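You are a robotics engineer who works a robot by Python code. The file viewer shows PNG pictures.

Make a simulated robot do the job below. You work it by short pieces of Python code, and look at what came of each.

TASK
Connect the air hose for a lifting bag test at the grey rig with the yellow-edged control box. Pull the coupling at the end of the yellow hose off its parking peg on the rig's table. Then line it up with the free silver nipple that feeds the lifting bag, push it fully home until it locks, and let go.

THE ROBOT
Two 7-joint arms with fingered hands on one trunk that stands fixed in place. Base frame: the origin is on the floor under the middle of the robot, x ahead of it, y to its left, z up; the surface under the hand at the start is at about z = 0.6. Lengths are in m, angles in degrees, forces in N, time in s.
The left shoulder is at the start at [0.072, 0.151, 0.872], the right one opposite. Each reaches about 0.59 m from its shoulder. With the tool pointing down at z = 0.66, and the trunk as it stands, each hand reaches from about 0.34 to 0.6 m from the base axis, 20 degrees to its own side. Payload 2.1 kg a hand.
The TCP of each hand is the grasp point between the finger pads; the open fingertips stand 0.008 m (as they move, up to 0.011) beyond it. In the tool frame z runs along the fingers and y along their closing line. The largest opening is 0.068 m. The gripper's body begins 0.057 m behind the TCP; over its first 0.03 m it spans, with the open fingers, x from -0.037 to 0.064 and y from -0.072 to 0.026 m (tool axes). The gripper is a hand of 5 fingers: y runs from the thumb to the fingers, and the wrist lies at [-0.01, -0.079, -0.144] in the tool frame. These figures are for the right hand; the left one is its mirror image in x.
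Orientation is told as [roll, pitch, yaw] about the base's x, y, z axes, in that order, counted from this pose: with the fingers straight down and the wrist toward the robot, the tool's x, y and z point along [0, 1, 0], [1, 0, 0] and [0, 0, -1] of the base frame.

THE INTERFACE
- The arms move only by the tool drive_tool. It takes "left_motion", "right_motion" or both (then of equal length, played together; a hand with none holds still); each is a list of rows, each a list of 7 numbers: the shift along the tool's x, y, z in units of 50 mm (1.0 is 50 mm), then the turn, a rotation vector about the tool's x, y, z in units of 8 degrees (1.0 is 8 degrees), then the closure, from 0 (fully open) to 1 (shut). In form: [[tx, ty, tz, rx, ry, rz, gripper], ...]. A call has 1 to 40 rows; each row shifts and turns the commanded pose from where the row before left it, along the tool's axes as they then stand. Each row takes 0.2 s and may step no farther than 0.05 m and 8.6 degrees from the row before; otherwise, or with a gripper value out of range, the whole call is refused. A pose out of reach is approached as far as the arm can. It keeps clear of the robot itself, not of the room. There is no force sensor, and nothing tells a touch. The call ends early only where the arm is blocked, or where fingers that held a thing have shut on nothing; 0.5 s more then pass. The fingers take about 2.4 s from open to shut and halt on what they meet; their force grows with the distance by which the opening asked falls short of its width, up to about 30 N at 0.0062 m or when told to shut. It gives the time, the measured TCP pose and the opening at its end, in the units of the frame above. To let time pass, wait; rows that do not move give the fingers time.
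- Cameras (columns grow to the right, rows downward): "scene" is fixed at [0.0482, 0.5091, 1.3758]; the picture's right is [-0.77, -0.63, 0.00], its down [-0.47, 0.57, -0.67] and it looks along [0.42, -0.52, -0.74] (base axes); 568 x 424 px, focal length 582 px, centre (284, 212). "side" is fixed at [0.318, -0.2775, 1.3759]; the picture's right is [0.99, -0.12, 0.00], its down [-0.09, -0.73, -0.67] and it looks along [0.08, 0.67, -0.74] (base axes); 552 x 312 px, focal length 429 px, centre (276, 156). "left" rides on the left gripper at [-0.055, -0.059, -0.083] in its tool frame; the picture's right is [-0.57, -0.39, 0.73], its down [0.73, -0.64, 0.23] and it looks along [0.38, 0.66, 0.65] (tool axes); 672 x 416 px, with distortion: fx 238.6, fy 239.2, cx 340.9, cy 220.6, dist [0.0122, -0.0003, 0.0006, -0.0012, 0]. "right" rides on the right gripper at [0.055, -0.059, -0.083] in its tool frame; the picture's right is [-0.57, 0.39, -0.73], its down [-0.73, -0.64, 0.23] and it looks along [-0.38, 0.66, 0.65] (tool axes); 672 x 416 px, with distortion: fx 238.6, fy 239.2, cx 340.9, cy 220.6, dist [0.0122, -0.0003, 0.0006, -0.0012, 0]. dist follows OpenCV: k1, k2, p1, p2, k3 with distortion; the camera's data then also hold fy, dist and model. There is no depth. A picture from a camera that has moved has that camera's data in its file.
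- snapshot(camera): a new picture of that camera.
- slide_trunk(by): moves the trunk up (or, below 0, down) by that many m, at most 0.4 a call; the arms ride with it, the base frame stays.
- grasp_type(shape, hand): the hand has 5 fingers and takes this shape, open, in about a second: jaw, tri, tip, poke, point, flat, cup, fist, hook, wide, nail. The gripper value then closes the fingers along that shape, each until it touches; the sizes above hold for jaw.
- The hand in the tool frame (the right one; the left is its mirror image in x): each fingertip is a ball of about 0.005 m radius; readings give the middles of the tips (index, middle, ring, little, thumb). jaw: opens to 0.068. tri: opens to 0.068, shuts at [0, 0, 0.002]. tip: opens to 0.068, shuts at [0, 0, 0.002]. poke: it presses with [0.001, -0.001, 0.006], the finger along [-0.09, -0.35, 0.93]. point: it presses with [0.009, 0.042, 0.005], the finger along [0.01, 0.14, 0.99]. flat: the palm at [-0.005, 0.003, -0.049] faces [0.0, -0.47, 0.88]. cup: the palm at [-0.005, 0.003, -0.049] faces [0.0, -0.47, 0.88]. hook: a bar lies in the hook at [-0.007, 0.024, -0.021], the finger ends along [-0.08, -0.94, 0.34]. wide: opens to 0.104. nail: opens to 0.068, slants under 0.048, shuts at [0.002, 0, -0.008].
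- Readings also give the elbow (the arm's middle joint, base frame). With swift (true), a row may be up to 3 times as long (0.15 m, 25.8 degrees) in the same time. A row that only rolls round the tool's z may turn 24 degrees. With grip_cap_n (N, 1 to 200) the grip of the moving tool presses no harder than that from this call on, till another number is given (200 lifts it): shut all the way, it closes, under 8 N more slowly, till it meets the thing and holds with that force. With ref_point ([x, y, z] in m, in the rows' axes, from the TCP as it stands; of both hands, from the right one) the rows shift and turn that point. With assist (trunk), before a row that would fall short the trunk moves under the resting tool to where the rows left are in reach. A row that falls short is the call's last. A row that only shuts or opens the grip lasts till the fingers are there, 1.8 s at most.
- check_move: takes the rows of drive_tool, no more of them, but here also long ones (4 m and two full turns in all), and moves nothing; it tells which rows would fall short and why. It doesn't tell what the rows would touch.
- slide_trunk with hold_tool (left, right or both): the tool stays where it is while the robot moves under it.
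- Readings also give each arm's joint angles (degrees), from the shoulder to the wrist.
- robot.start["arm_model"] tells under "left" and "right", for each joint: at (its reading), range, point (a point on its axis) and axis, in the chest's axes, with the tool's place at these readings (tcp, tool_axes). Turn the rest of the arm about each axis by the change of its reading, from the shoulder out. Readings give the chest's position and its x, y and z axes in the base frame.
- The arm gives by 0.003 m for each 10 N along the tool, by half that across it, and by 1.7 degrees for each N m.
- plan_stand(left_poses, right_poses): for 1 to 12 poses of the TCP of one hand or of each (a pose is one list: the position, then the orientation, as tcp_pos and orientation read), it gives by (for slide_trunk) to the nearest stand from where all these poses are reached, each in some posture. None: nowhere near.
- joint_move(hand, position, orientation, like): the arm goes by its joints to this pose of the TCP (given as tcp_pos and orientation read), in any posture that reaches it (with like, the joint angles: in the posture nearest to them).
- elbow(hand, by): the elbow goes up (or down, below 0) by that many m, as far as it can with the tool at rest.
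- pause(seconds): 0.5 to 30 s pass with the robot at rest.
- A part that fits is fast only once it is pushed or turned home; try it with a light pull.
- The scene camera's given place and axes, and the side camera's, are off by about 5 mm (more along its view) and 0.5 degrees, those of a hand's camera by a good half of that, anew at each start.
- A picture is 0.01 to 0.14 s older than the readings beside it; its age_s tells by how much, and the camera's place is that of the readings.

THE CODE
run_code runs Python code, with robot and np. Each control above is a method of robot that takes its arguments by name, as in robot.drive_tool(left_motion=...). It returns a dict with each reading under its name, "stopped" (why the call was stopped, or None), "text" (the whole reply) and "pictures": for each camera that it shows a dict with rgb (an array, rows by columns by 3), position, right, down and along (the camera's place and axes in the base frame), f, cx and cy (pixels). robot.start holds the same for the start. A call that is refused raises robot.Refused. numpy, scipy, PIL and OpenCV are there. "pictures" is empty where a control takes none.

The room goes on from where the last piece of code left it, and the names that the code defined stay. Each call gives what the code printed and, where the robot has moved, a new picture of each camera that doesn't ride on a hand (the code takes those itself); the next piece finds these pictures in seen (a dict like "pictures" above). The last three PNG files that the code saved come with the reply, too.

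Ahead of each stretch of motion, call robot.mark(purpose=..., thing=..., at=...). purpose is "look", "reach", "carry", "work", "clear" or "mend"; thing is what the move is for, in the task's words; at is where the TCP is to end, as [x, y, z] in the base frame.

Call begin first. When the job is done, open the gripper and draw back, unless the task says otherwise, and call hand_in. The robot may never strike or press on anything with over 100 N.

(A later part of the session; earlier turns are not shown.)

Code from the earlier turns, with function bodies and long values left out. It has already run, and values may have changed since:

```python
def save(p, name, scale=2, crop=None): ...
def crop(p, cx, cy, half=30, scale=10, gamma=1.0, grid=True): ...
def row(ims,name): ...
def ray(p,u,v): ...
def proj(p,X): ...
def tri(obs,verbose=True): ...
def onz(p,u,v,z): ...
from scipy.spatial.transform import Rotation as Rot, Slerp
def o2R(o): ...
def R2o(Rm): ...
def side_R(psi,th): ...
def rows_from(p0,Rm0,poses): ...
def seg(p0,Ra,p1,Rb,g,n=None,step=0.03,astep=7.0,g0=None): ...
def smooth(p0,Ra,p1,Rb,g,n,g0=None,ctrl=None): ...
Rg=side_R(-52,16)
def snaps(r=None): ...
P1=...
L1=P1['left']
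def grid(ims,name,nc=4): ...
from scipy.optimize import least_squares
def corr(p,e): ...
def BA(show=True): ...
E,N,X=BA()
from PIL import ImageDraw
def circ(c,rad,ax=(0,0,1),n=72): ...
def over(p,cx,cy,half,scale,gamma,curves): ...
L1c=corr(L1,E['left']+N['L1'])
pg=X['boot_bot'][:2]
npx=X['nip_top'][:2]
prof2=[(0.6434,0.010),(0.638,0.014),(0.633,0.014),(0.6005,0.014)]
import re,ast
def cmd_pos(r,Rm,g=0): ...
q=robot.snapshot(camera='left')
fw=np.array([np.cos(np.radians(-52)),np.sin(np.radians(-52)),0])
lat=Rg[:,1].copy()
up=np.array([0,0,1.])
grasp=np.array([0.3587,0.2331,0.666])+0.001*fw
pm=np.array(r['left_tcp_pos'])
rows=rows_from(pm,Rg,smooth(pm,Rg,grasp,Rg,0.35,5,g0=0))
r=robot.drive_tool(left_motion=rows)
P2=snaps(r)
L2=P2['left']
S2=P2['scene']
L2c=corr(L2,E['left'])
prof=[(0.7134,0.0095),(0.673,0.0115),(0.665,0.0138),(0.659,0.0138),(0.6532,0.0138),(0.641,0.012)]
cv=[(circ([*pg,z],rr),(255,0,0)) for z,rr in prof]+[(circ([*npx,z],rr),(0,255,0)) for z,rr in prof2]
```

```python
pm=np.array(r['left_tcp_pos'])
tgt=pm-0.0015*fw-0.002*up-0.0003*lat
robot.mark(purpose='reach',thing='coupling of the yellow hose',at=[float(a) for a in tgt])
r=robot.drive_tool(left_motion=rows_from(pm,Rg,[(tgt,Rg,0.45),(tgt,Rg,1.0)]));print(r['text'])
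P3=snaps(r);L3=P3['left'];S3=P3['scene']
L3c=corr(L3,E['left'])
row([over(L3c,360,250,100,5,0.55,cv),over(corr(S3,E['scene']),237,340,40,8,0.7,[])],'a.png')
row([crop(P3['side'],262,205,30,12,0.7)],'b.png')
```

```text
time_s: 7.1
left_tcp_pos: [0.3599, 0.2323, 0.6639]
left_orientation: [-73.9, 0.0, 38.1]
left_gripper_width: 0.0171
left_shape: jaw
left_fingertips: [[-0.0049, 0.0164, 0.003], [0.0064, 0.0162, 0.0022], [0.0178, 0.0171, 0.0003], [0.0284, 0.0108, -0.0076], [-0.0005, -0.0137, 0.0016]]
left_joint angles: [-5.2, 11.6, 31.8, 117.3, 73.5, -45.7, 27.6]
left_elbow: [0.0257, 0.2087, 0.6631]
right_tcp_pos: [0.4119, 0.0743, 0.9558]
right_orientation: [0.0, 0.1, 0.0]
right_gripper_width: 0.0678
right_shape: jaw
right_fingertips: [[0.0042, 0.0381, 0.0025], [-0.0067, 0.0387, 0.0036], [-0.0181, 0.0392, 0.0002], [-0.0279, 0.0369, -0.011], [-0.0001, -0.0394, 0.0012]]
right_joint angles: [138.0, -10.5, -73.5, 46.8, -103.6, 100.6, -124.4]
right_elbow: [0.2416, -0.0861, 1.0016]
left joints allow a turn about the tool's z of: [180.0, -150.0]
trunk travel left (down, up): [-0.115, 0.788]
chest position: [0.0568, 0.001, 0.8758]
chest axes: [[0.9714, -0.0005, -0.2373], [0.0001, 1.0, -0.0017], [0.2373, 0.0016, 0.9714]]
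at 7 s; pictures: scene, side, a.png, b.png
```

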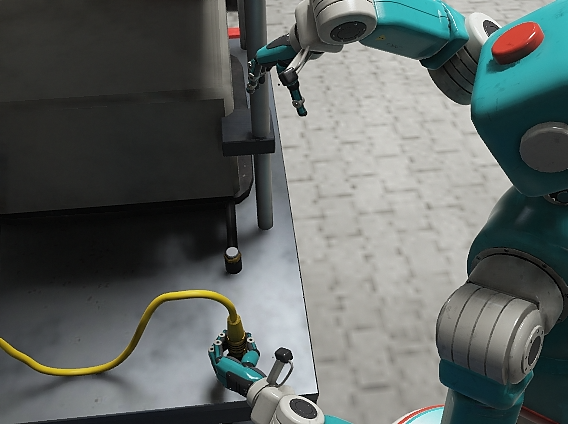

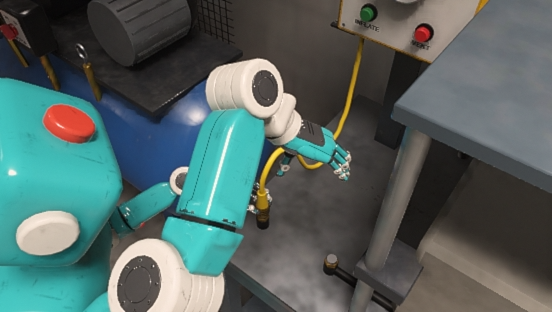

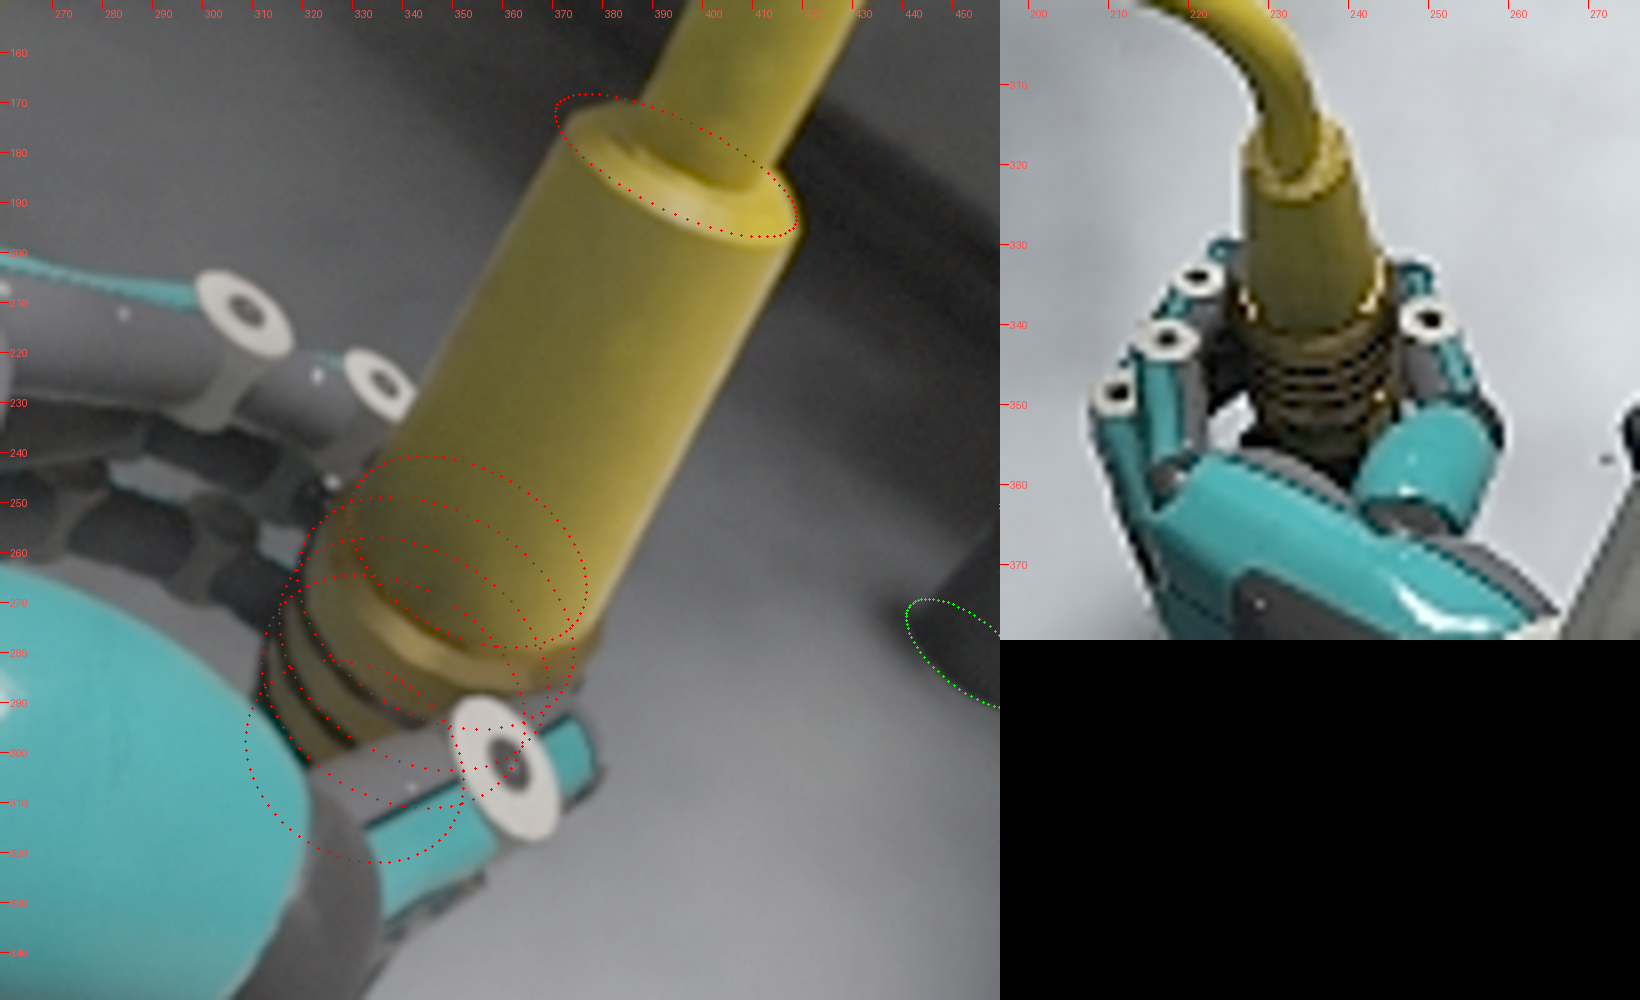

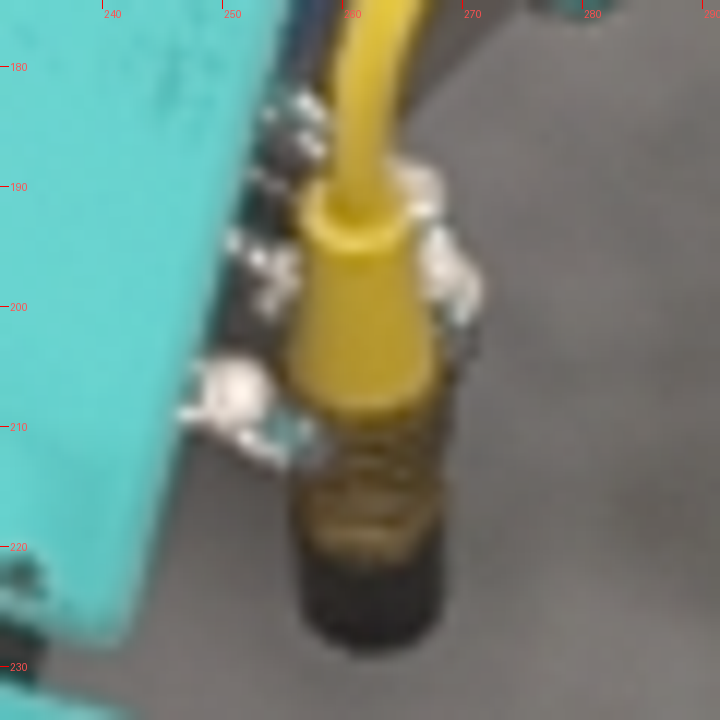

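```python
pm=np.array(r['left_tcp_pos']);grip_p=pm.copy();grip_r=r
robot.mark(purpose='work',thing='coupling, off its parking peg',at=[float(a) for a in pm+0.04*up])
r=robot.drive_tool(left_motion=rows_from(pm,Rg,[(pm+up*h,Rg,1.0) for h in (0.003,0.007,0.012,0.018,0.025,0.033,0.04)]));print(r['text'])
P4=snaps(r);L4=P4['left'];S4=P4['scene']
row([crop(L3,360,250,100,4,0.55),crop(L4,360,250,100,4,0.55)],'a.png')
row([crop(P4['side'],262,200,35,10,0.7),crop(S4,237,330,44,8,0.7)],'b.png')
save(L4,'left.png',2)
```

```text
time_s: 9.0
left_tcp_pos: [0.3584, 0.2328, 0.7048]
left_orientation: [-73.9, 0.1, 38.1]
left_gripper_width: 0.0164
left_shape: jaw
left_fingertips: [[-0.0035, 0.0153, 0.0028], [0.0065, 0.0154, 0.0012], [0.0175, 0.0157, -0.0001], [0.0283, 0.0098, -0.0082], [-0.004, -0.0132, 0.0007]]
left_joint angles: [-3.8, 15.0, 34.5, 125.4, 68.0, -50.9, 41.0]
left_elbow: [0.0314, 0.2193, 0.6662]
right_tcp_pos: [0.4117, 0.0741, 0.9558]
right_orientation: [0.0, 0.1, 0.0]
right_gripper_width: 0.0678
right_shape: jaw
right_fingertips: [[0.0042, 0.0381, 0.0025], [-0.0067, 0.0387, 0.0036], [-0.0181, 0.0392, 0.0002], [-0.0279, 0.0369, -0.011], [-0.0001, -0.0394, 0.0012]]
right_joint angles: [138.0, -10.4, -73.5, 46.8, -103.6, 100.5, -124.4]
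right_elbow: [0.2416, -0.0861, 1.0016]
left joints allow a turn about the tool's z of: [190.0, -140.0]
trunk travel left (down, up): [-0.115, 0.788]
chest position: [0.0565, 0.0012, 0.8765]
chest axes: [[0.9716, -0.0004, -0.2367], [0.0, 1.0, -0.0017], [0.2367, 0.0017, 0.9716]]
at 9 s; pictures: scene, side, a.png, b.png, left.png
```

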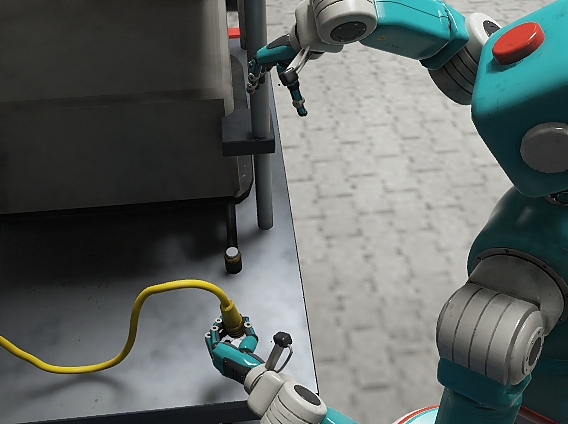

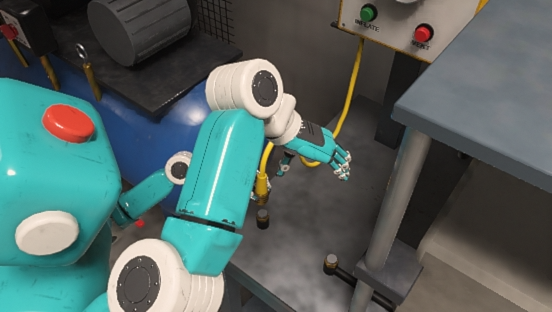

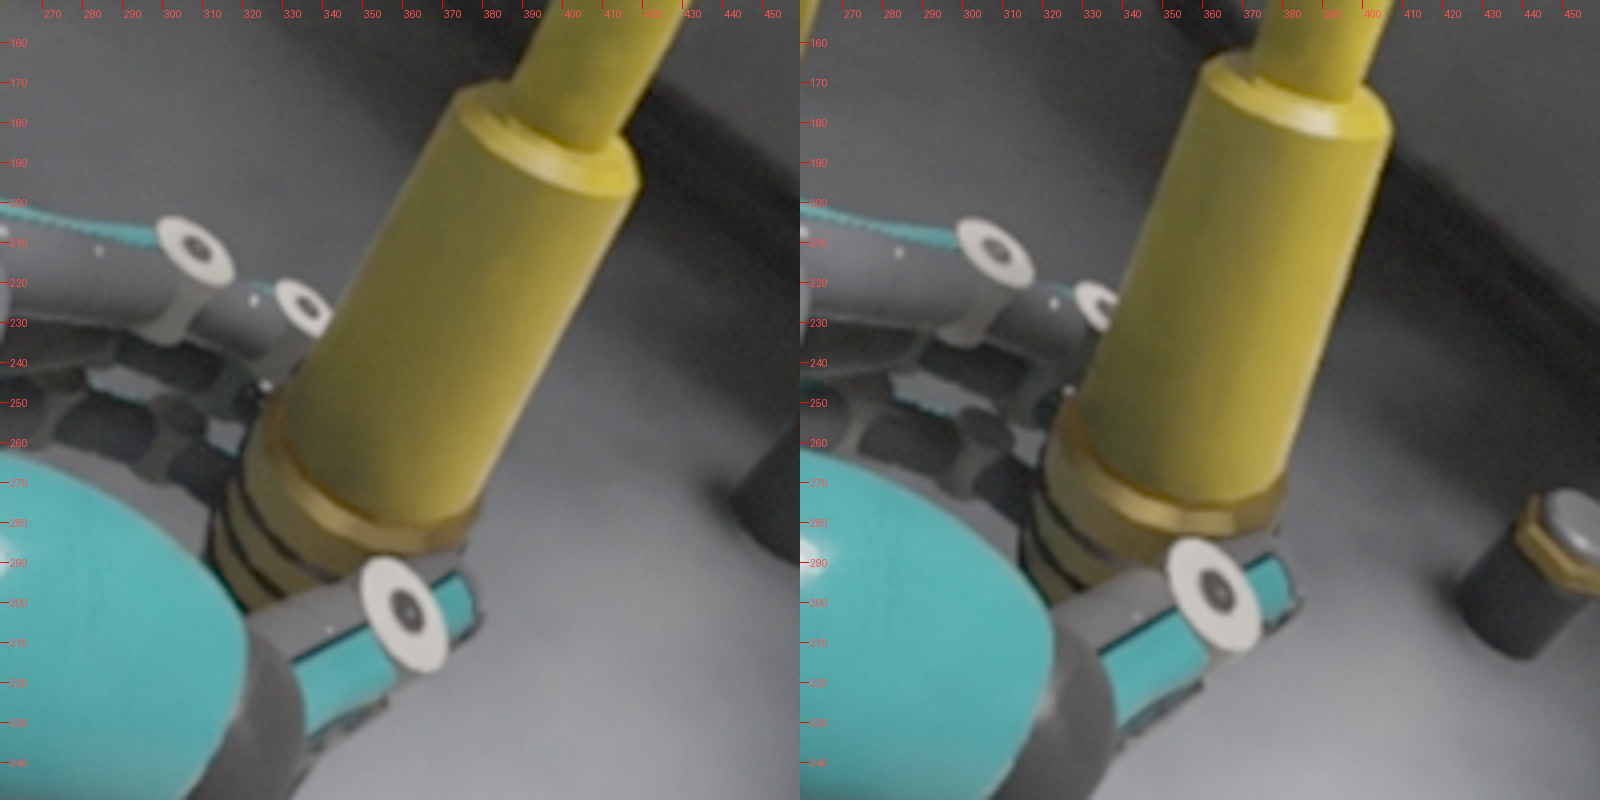

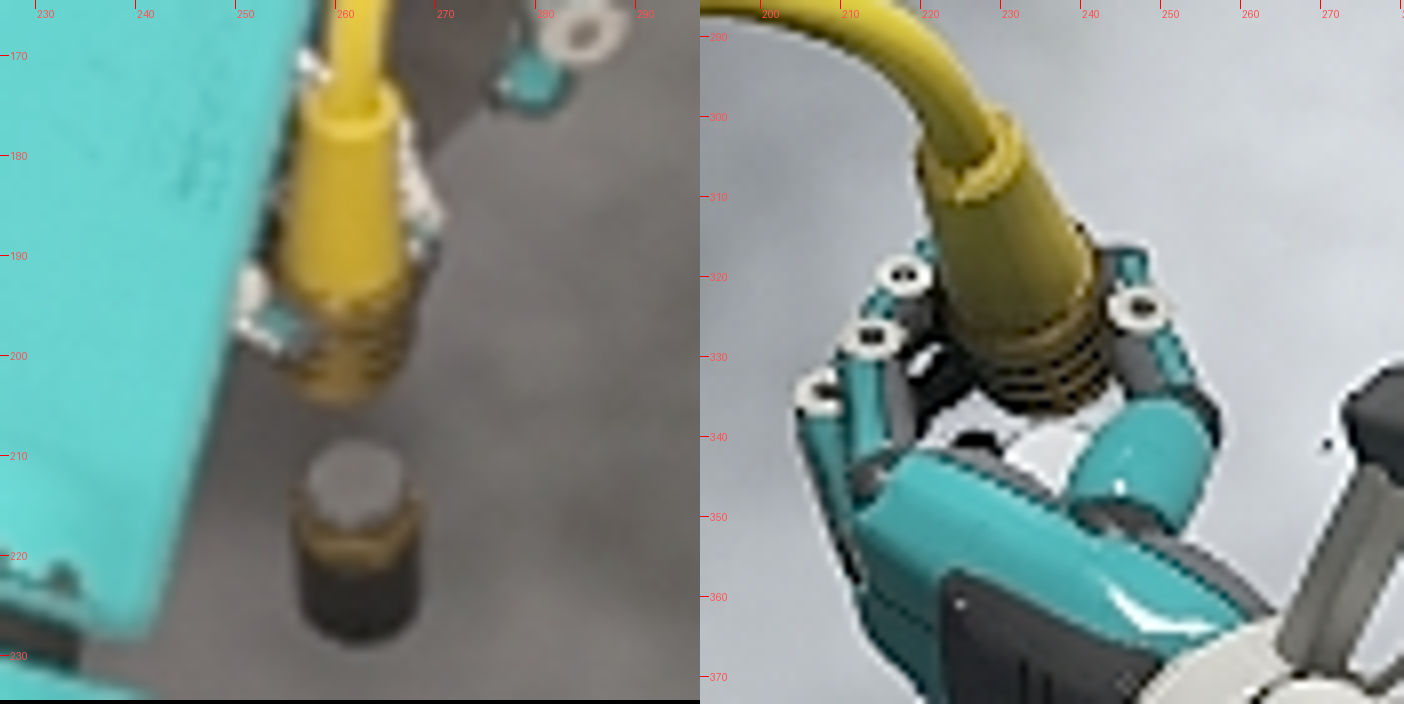

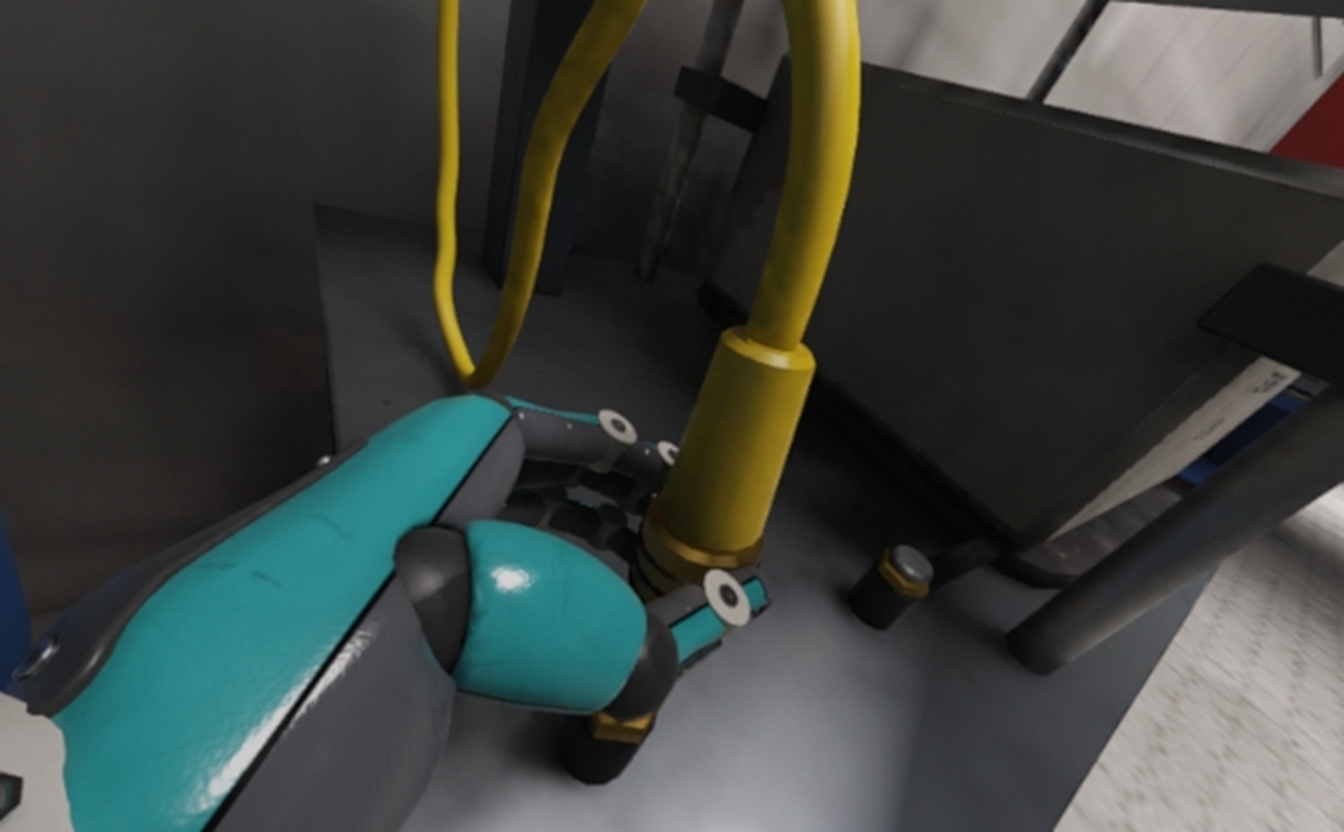

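```python
from scipy.ndimage import map_coordinates, gaussian_filter
def chan(p,kind):
    a=p['rgb'].astype(float)
    if kind=='y': return gaussian_filter((a[...,0]+a[...,1])/2-a[...,2],0.5)
    if kind=='b': return gaussian_filter(a[...,2],0.5)
    if kind=='s': return gaussian_filter(((a[...,0]+a[...,1])/2-a[...,2])/(a.mean(2)+10),0.5)*100
    return gaussian_filter(a[...,:2].mean(2),0.5)
def basis(p,c,ax):
    v=p['position']-c;v=v-ax*(v@ax);d=np.linalg.norm(v);v/=d
    return v,np.cross(ax,v),d
def model_pts(p,c,ax,shape,hand):
    r0,r1,H=shape;out=[]
    v,w,d=basis(p,c,ax);hc=(p['position']-c)@ax
    rc=r0+(r1-r0)*hc/H;ca=np.clip(rc/d,-1,1);sa=np.sqrt(1-ca*ca)
    for sg in(-1,1):
        n=ca*v+sg*sa*w
        for s in np.linspace(0.15,0.9,14 if hand else 8):
            q=c+ax*H*s+(r0+(r1-r0)*s)*n;out.append((q,ax*H+(r1-r0)*n,n,'y',-1))
    for a in np.radians(np.linspace(-60,60,13 if hand else 5)):
        n=np.cos(a)*v+np.sin(a)*w;t=np.cross(ax,n)
        out.append((c+r0*n,t,n-ax,'l',-1))
        out.append((c+ax*H+r1*n,t,ax-n,'l',1))
    return out
def find_edges(p,c,ax,shape,hand,rng):
    M=model_pts(p,c,ax,shape,hand);C={k:chan(p,k) for k in 'yl'};out=[]
    for q,t,n,k,sg in M:
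        u,ut,un=proj(p,[q,q+1e-3*t/np.linalg.norm(t),q+1e-3*n]);tt=ut-u;nn=np.array([tt[1],-tt[0]]);nn/=np.linalg.norm(nn)
        if nn@(un-u)<0: nn=-nn
        ss=np.arange(-rng,rng+.01,.1);pts=u+np.outer(ss,nn)
        g=sg*(map_coordinates(C[k],(pts+.5*nn).T[::-1],order=3)-map_coordinates(C[k],(pts-.5*nn).T[::-1],order=3))
        i=g.argmax();out.append((pts[i],nn,0<i<len(ss)-1))
    return out
def axv(a): 
    v=np.array([a[0],a[1],1.]);return v/np.linalg.norm(v)
def fit(views,c,ax,shape,free_shape=False,fix_ax=False,rngs=(4,2.5,1.5),bias=None):
    x=np.array([*c,ax[0]/ax[2],ax[1]/ax[2],*shape]);x00=x.copy()
    for rng in rngs:
        Ed=[find_edges(p,x[:3],axv(x[3:5]),x[5:],h,rng if h else min(rng,2.5)) for p,h in views]
        def f(x):
            res=[]
            for j,((p,h),ed) in enumerate(zip(views,Ed)):
                U=proj(p,[m[0] for m in model_pts(p,x[:3],axv(x[3:5]),x[5:],h)])
                b=np.zeros(len(U)) if bias is None or bias[j] is None else bias[j]
                res+=[((u-e[0])@e[1]-bb)*e[2]/0.4 for u,e,bb in zip(U,ed,b)]
            res+=list((x[5:]-x00[5:])/(1e-2 if free_shape else 1e-6))
            res+=list((x[3:5]-x00[3:5])/(1e-5 if fix_ax else 10))
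            return np.array(res)
        s=least_squares(f,x,x_scale=1e-3,loss='soft_l1');x=s.x
    rr=f(x)*.4;k=0;RR=[]
    for ed in Ed: RR.append(rr[k:k+len(ed)]);k+=len(ed)
    return x[:3],axv(x[3:5]),x[5:],RR
def tilt(ax): return 'tilt fw %.1f lat %.1f'%(np.degrees(np.arcsin(ax@fw)),np.degrees(np.arcsin(ax@lat)))
def V3(Q): return [(corr(Q['left'],E['left']),1),(corr(Q['scene'],E['scene']),0),(corr(Q['side'],E['side']),0)]
shape=(0.0115,0.0094,0.039)
for Q in (P1,P2,P3):
    c,ax,sh,RR=fit(V3(Q),[0.3585,0.2328,0.673],up,shape,True);print(c,tilt(ax),sh,[a.std().round(2) for a in RR])
shape=sh;c3,ax3=c,ax
v=V3(P4)
t=tri([(v[0][0],383.5,174),(v[1][0],226,305),(v[2][0],261.7,175.5)]);b=tri([(v[0][0],355,257),(v[1][0],232.3,321),(v[2][0],260.7,189.5)])
c4,ax4,_,RR=fit(v,b,(t-b)/np.linalg.norm(t-b),shape);print(c4,tilt(ax4),[a.std().round(2) for a in RR])
def cmodel(c,ax,col=(255,0,0)): return [(circ(c+ax*h,rr,ax,48),col) for h,rr in [(shape[2],shape[1]),(0,shape[0]),(-0.008,.0138),(-0.014,.0138),(-0.0198,.0138),(-0.032,.012)]]
row([over(v[0][0],360,240,80,4,0.55,cmodel(c4,ax4)),over(v[1][0],232,320,25,10,0.7,cmodel(c4,ax4)),over(v[2][0],261,190,20,12,0.7,cmodel(c4,ax4))],'a.png')
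```

```text
[0.3594 0.2325 0.6737] tilt fw -0.5 lat 0.2 [0.0118 0.009  0.0392] [np.float64(0.2), np.float64(0.48), np.float64(0.3)]
[0.3597 0.2314 0.6727] tilt fw -0.7 lat -0.4 [0.012  0.0091 0.0399] [np.float64(0.33), np.float64(0.7), np.float64(0.47)]
[0.3598 0.2318 0.6725] tilt fw -1.1 lat -0.7 [0.012  0.0092 0.0403] [np.float64(0.21), np.float64(0.71), np.float64(0.45)]
[0.361  0.2402 0.7543] [array([-3.3, -0.2]), array([ 0.5, -0.8]), array([-0. ,  0.1])]
[0.3575 0.2361 0.7159] [array([-4.5, -1.2]), array([ 0.4, -1.3]), array([-0.2,  0.4])]
[0.3601 0.2339 0.7154] tilt fw -5.4 lat 5.1 [np.float64(0.32), np.float64(0.8), np.float64(0.7)]
at 9 s; pictures: a.png
```

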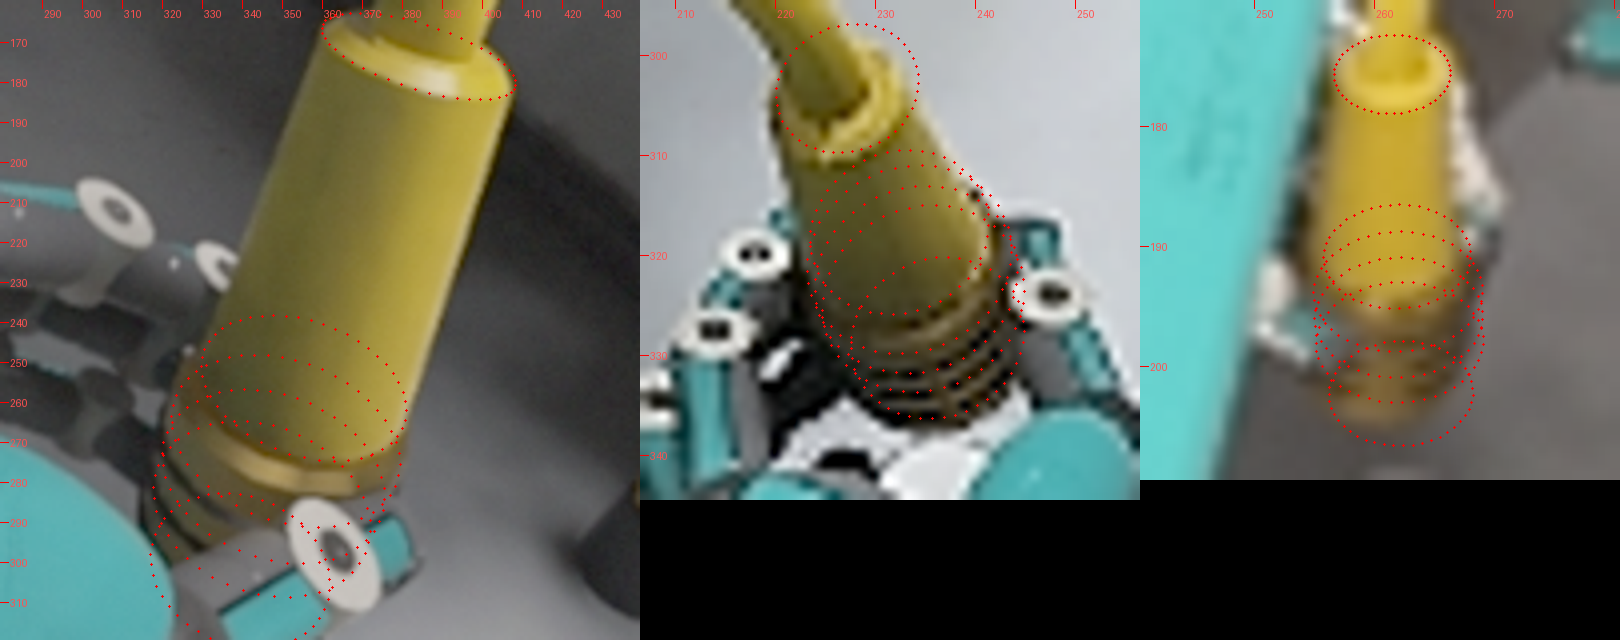

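```python
def shifted(p,d):
    q=dict(p);q['position']=p['position']+d;return q
def fit2(views,c,ax,shape,free_shape=False,fix_ax=False,rngs=(4,2.5,1.5,1.5),d0=np.zeros(3),sig=0.002):
    x=np.array([*c,ax[0]/ax[2],ax[1]/ax[2],*shape,*d0]);x00=x.copy()
    vw=lambda x:[(shifted(p,x[8:]) if h else p,h) for p,h in views]
    for rng in rngs:
        Ed=[find_edges(p,x[:3],axv(x[3:5]),x[5:8],h,rng if h else min(rng,2.0)) for p,h in vw(x)]
        def f(x):
            res=[]
            for (p,h),ed in zip(vw(x),Ed):
                M=model_pts(p,x[:3],axv(x[3:5]),x[5:8],h);U=proj(p,[m[0] for m in M])
                res+=[((u-e[0])@e[1])*e[2]/(0.3 if m[3]=='y' else 0.5) for u,e,m in zip(U,ed,M)]
            res+=list((x[5:8]-x00[5:8])/(1e-2 if free_shape else 1e-6))
            res+=list((x[3:5]-x00[3:5])/(1e-5 if fix_ax else 10))+list(x[8:]/sig)
            return np.array(res)
        s=least_squares(f,x,x_scale=1e-3,loss='soft_l1');x=s.x
    rr=f(x);k=0;RR=[]
    for ed in Ed: RR.append(rr[k:k+len(ed)]);k+=len(ed)
    sd=np.sqrt(np.diag(np.linalg.inv(s.jac.T@s.jac)))
    print(x[:3],tilt(axv(x[3:5])),'shape',x[5:8],'cam',x[8:]*1e3,[float(np.sqrt((a**2).mean()).round(2)) for a in RR],'sd',np.degrees(sd[3:5]).round(1))
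    return x[:3],axv(x[3:5]),x[5:8],x[8:],RR
for Q in (P1,P2,P3):
    o=fit2(V3(Q),[0.3595,0.232,0.673],up,shape,True)
shape=(0.0118,0.0091,0.0395)
for Q in (P1,P2,P3):
    o=fit2(V3(Q),[0.3595,0.232,0.673],up,shape)
o3=o
o4=fit2(v,b,(t-b)/np.linalg.norm(t-b),shape,d0=-0.0017*L4['right']);c4,ax4=o4[:2]
for a in o4[4]: print(a.round(1))
row([over(shifted(v[0][0],o4[3]),360,240,80,4,0.55,cmodel(c4,ax4)),over(v[1][0],232,320,25,10,0.7,cmodel(c4,ax4)),over(v[2][0],261,190,20,12,0.7,cmodel(c4,ax4))],'a.png')
```

```text
[0.3595 0.2324 0.6739] tilt fw -0.5 lat 0.0 shape [0.0114 0.0087 0.0378] cam [ 4.6614 -2.2644 -3.0091] [0.5, 0.8, 0.73] sd [0.7 0.4]
[0.3597 0.2324 0.6739] tilt fw -0.7 lat -0.5 shape [0.0114 0.0086 0.0377] cam [ 4.6497  0.2734 -2.8065] [0.81, 0.91, 0.97] sd [0.7 0.2]
[0.3598 0.2324 0.6742] tilt fw -1.2 lat -0.7 shape [0.0113 0.0086 0.0379] cam [ 4.9387 -0.15   -2.4391] [0.63, 1.17, 1.16] sd [0.7 0.2]
[0.3597 0.2324 0.6731] tilt fw -0.9 lat -0.1 shape [0.0118 0.0091 0.0395] cam [ 0.0662 -0.0396 -0.5551] [0.5, 1.33, 1.03] sd [0.4 0.3]
[0.3594 0.2326 0.6728] tilt fw -0.1 lat 0.1 shape [0.0118 0.0091 0.0395] cam [ 0.7594  1.0475 -0.5869] [0.66, 1.33, 1.4] sd [0.3 0.1]
[0.3596 0.2326 0.6733] tilt fw -0.6 lat -0.2 shape [0.0118 0.0091 0.0395] cam [ 1.2357  0.5953 -0.2114] [0.65, 1.38, 1.67] sd [0.3 0.1]
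[0.3587 0.236  0.7151] tilt fw -4.0 lat 6.5 shape [0.0118 0.0091 0.0395] cam [-0.4079  1.9781 -0.6866] [0.77, 1.0, 1.36] sd [0.4 0.2]
[-2.1 -0.8  0.8  2.2 -0.5 -0.9  0.1 -0.6 -0.3  0.7  0.   0.7 -0.7  0.3
 -0.7  0.3 -0.  -0.3  0.   0.4  0.4 -0.3  0.4  0.1 -0.5 -0.8 -0.5 -0.5
  0.   0.5  2.4  0.7 -0.8  0.3 -2.2  0.5  0.2  0.3  0.   0.2  1.2  0.2
  0.4  0.4  0.2 -0.   0.2 -0.4 -0.  -0.3  0.4 -0.7 -0.5 -0.7]
[ 0.7  0.4  0.3  0.   0.3  0.7  1.7  1.7 -0.   0.3  0.7  0.7  0.7  0.7
  1.4  2.  -0.2 -0.3  0.  -1.1 -0.  -1.5 -0.  -1.5 -1.4 -1.8]
[ 0.7  1.4  1.7  1.   1.3  1.   1.   0.6  1.3  2.   2.7  2.3  2.3  2.4
  2.   0.4  0.4  0.2  0.6 -0.4 -1.7 -0.2  0.9  0.   0.4 -0.2]
at 9 s; pictures: a.png
```

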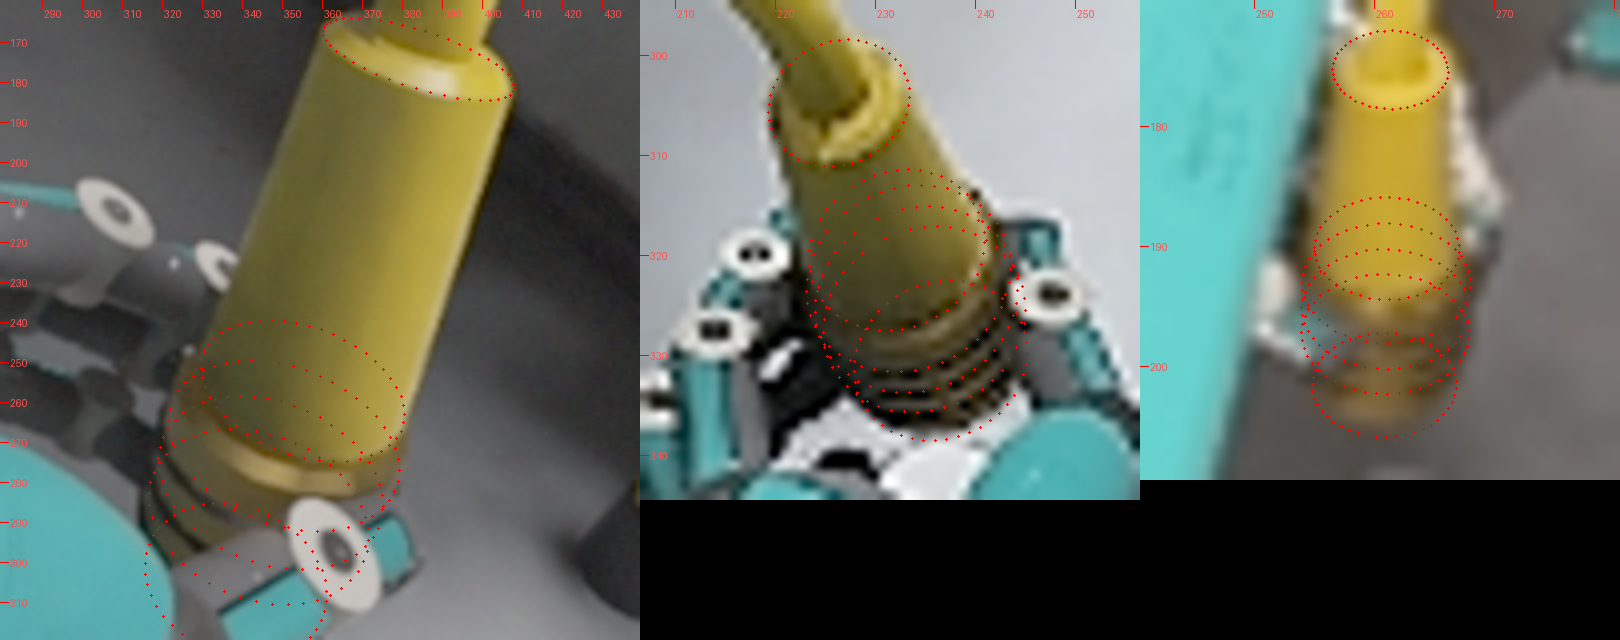

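```python
def align(ax,to=up):
    w=np.cross(ax,to);s=np.linalg.norm(w)
    return Rot.from_rotvec(w/s*np.arctan2(s,ax@to)).as_matrix()
pm=np.array(r['left_tcp_pos'])
axb=axv((np.tan(np.radians(-0.4))*fw)[:2])
dR=align(ax4,axb);Rn=dR@Rg
ctar=np.array([0.4800,0.1128,0.673+0.016])
tgt=ctar-dR@(c4-pm)
poses=smooth(pm,Rg,tgt,Rn,1.0,10,ctrl=tgt-0.025*fw+0.035*up)
print(np.array([p[0] for p in poses]))
rows=rows_from(pm,Rg,poses)
chk=robot.check_move(left_motion=rows_from(pm,Rg,poses+[(tgt-0.03*up,Rn,1.0)]))['text'];print(chk)
if chk.startswith('every row'):
    robot.mark(purpose='carry',thing='coupling, to the free silver nipple',at=[float(a) for a in tgt])
    r=robot.drive_tool(left_motion=rows);print(r['text']);cmd_R=Rn
    P5=snaps(r);v=V3(P5)
    c5=np.array(r['left_tcp_pos'])+dR@(c4-pm)
    o5=fit2(v,c5,up,shape,d0=o4[3]);c5,ax5=o5[:2]
    Rc=corr(P5['right'],E['right'])
    nm=[(circ([*npx,0.6434],0.0105),(0,255,0))]
    ims=[]
    for p,hf,sc in [(v[1][0],30,9),(v[2][0],27,10),(Rc,45,6)]:
        u=proj(p,c5-0.01*up)[0];ims.append(over(p,u[0],u[1],hf,sc,0.7,cmodel(c5,ax5)+nm))
    row(ims,'a.png');save(P5['left'],'left.png',2);save(P5['right'],'right.png',2)
```

```text
[[0.3693 0.2223 0.7056]
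 [0.3885 0.2038 0.7064]
 [0.4088 0.184  0.7063]
 [0.4267 0.1665 0.705 ]
 [0.4421 0.1512 0.7025]
 [0.4551 0.1382 0.6988]
 [0.4655 0.1273 0.694 ]
 [0.4735 0.1187 0.688 ]
 [0.4784 0.1132 0.6819]
 [0.4803 0.1109 0.6784]]
every row is in reach
left fingertips at the last pose, as now bent (base frame): [[0.496, 0.117, 0.653], [0.494, 0.122, 0.643], [0.491, 0.126, 0.633], [0.481, 0.132, 0.626], [0.472, 0.101, 0.65]]
time_s: 11.4
left_tcp_pos: [0.4813, 0.1108, 0.6791]
left_orientation: [-70.1, -6.4, 37.9]
left_gripper_width: 0.0158
left_shape: jaw
left_fingertips: [[-0.0041, 0.0134, 0.0029], [0.0065, 0.0154, 0.0012], [0.0173, 0.0176, -0.0002], [0.0276, 0.0072, -0.0091], [0.0036, -0.0151, 0.0004]]
left_joint angles: [22.6, 11.7, -5.8, 102.6, 19.9, -31.9, 66.1]
left_elbow: [0.1306, 0.1943, 0.6655]
right_tcp_pos: [0.4118, 0.0741, 0.9558]
right_orientation: [0.0, 0.1, 0.0]
right_gripper_width: 0.0678
right_shape: jaw
right_fingertips: [[0.0042, 0.0381, 0.0025], [-0.0067, 0.0387, 0.0036], [-0.0181, 0.0392, 0.0002], [-0.0279, 0.0369, -0.011], [-0.0001, -0.0394, 0.0012]]
right_joint angles: [138.0, -10.4, -73.5, 47.1, -103.6, 100.6, -124.2]
right_elbow: [0.2416, -0.0861, 1.0016]
left joints allow a turn about the tool's z of: [130.0, -180.0]
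trunk travel left (down, up): [-0.115, 0.788]
chest position: [0.0575, 0.0018, 0.8764]
chest axes: [[0.9715, -0.0003, -0.2372], [0.0, 1.0, -0.0012], [0.2372, 0.0012, 0.9715]]
[0.4815 0.1099 0.6903] tilt fw 3.7 lat 0.4 shape [0.0118 0.0091 0.0395] cam [ 1.7469 -2.0449 -0.2301] [1.88, 1.51, 0.94] sd [0.7 0.3]
at 12 s; pictures: scene, side, a.png, left.png, right.png
```

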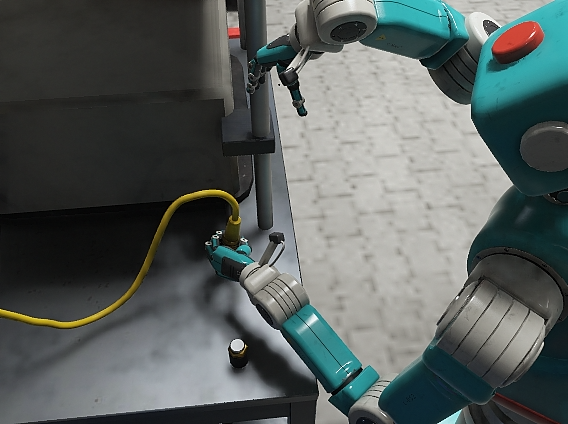

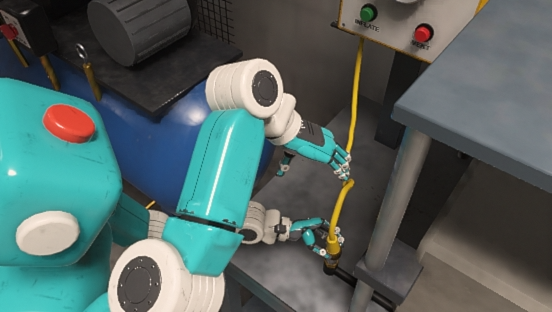

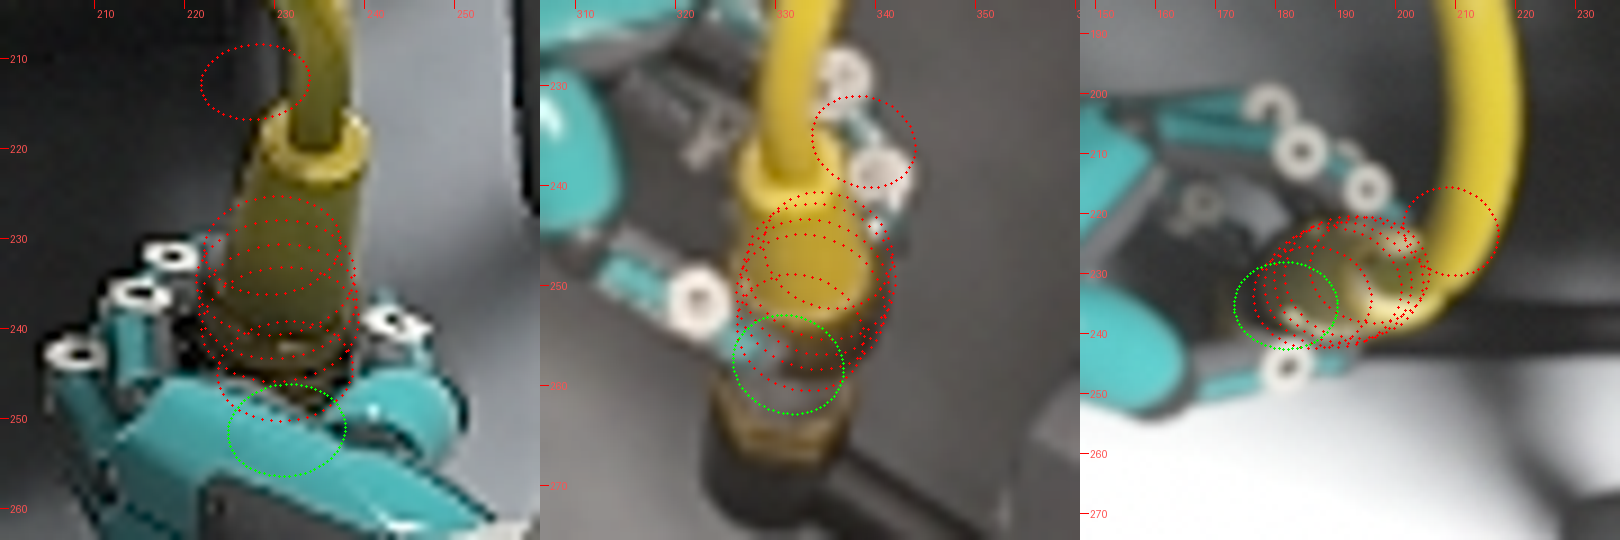

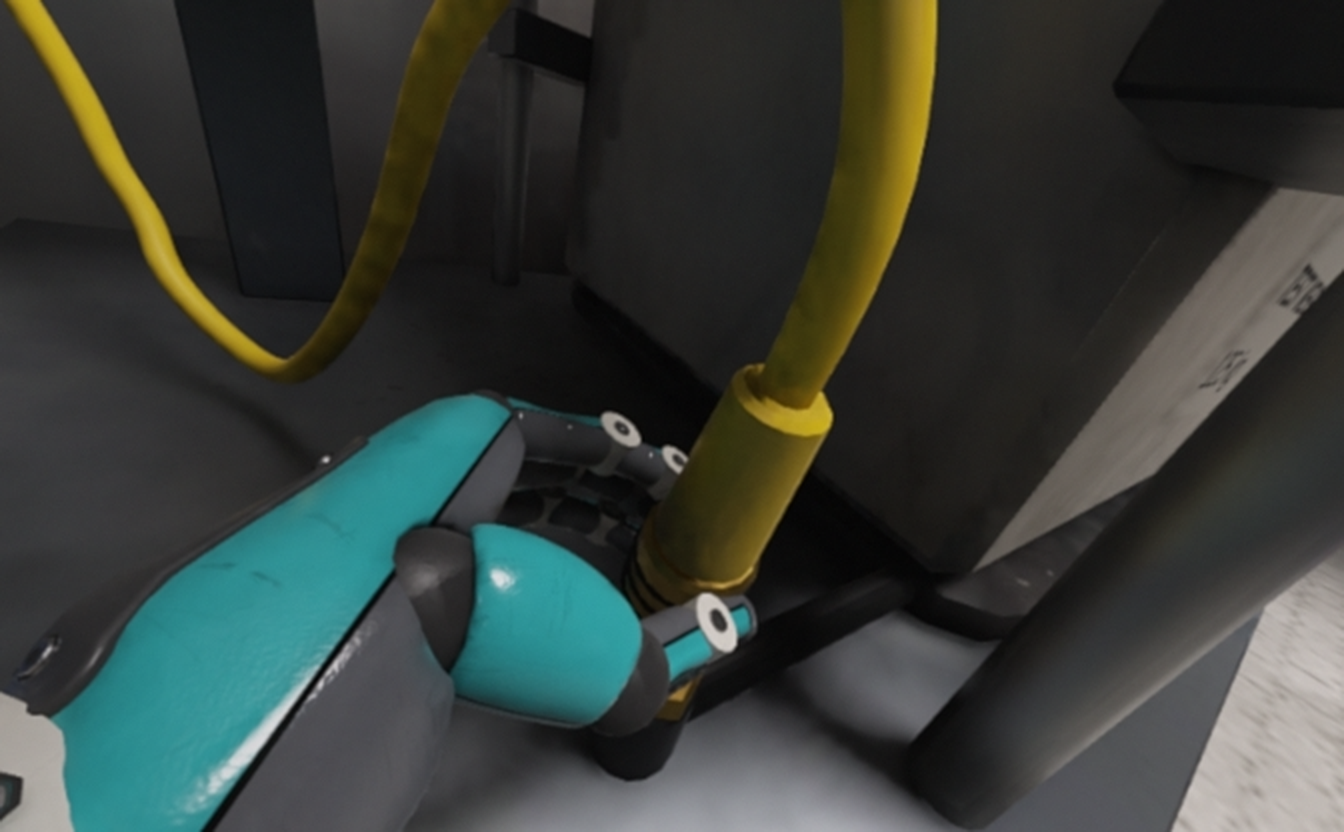

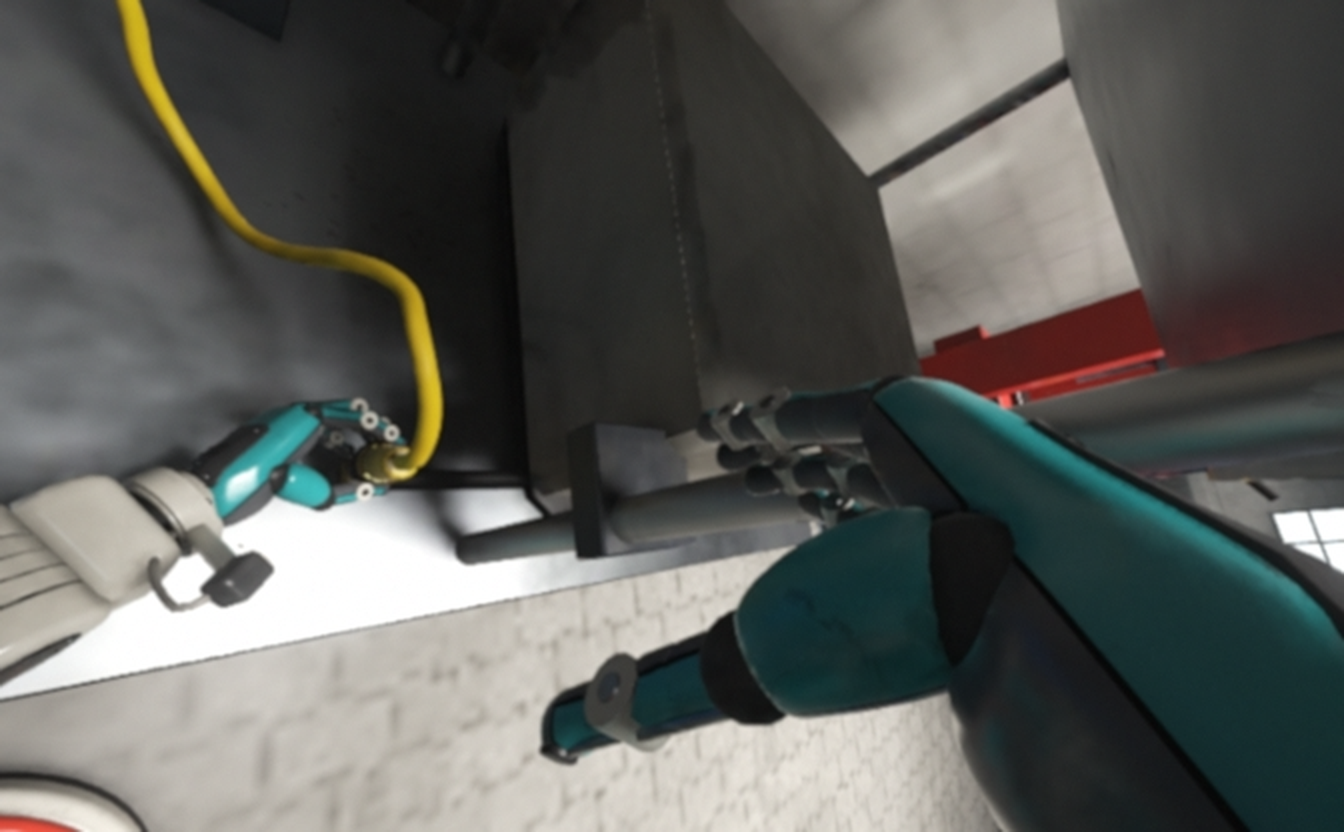

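```python
t=tri([(v[0][0],391.5,200),(v[1][0],234.5,219.5),(v[2][0],331.5,238.5)]);b=tri([(v[0][0],352,274),(v[1][0],230.7,235.5),(v[2][0],332.3,249)])
o5=fit2(v,b,(t-b)/np.linalg.norm(t-b),shape);c5,ax5=o5[:2]
print(tilt((t-b)/np.linalg.norm(t-b)))
def show(Q,o,name='a.png'):
    v=V3(Q);c,ax=o[:2];ims=[]
    nm=[(circ([*npx,0.6434],0.0105),(0,255,0)),(circ([*npx,0.6005],0.0135),(0,255,0))]
    for p,hf,sc in [(v[1][0],30,9),(v[2][0],27,10),(corr(Q['right'],E['right']),45,6)]:
        u=proj(p,c-0.01*up)[0];ims.append(over(p,u[0],u[1],hf,sc,0.7,cmodel(c,ax)+nm))
    row(ims,name)
    over(shifted(v[0][0],o[3]),335,280,120,4,0.5,cmodel(c,ax)+nm).save('b.png')
show(P5,o5)
print('bottom',c5-0.032*ax5)
print(r['time_s'], P5['left']['age_s'])
```

```text
[0.4705 0.1071 0.7233] [array([-3.4, -0.6]), array([ 0.3, -0.5]), array([-0. ,  0.3])]
[0.478  0.1104 0.6813] [array([-1.6, -1.5]), array([0.9, 0.3]), array([0.5, 0. ])]
[0.4788 0.1105 0.685 ] tilt fw -3.9 lat -12.7 shape [0.0118 0.0091 0.0395] cam [3.1622 0.2292 0.8712] [0.99, 1.3, 1.79] sd [0.3 0.2]
tilt fw -2.8 lat -10.6
bottom [0.4857 0.1131 0.6539]
11.4 0.052
at 12 s; pictures: a.png, b.png
```

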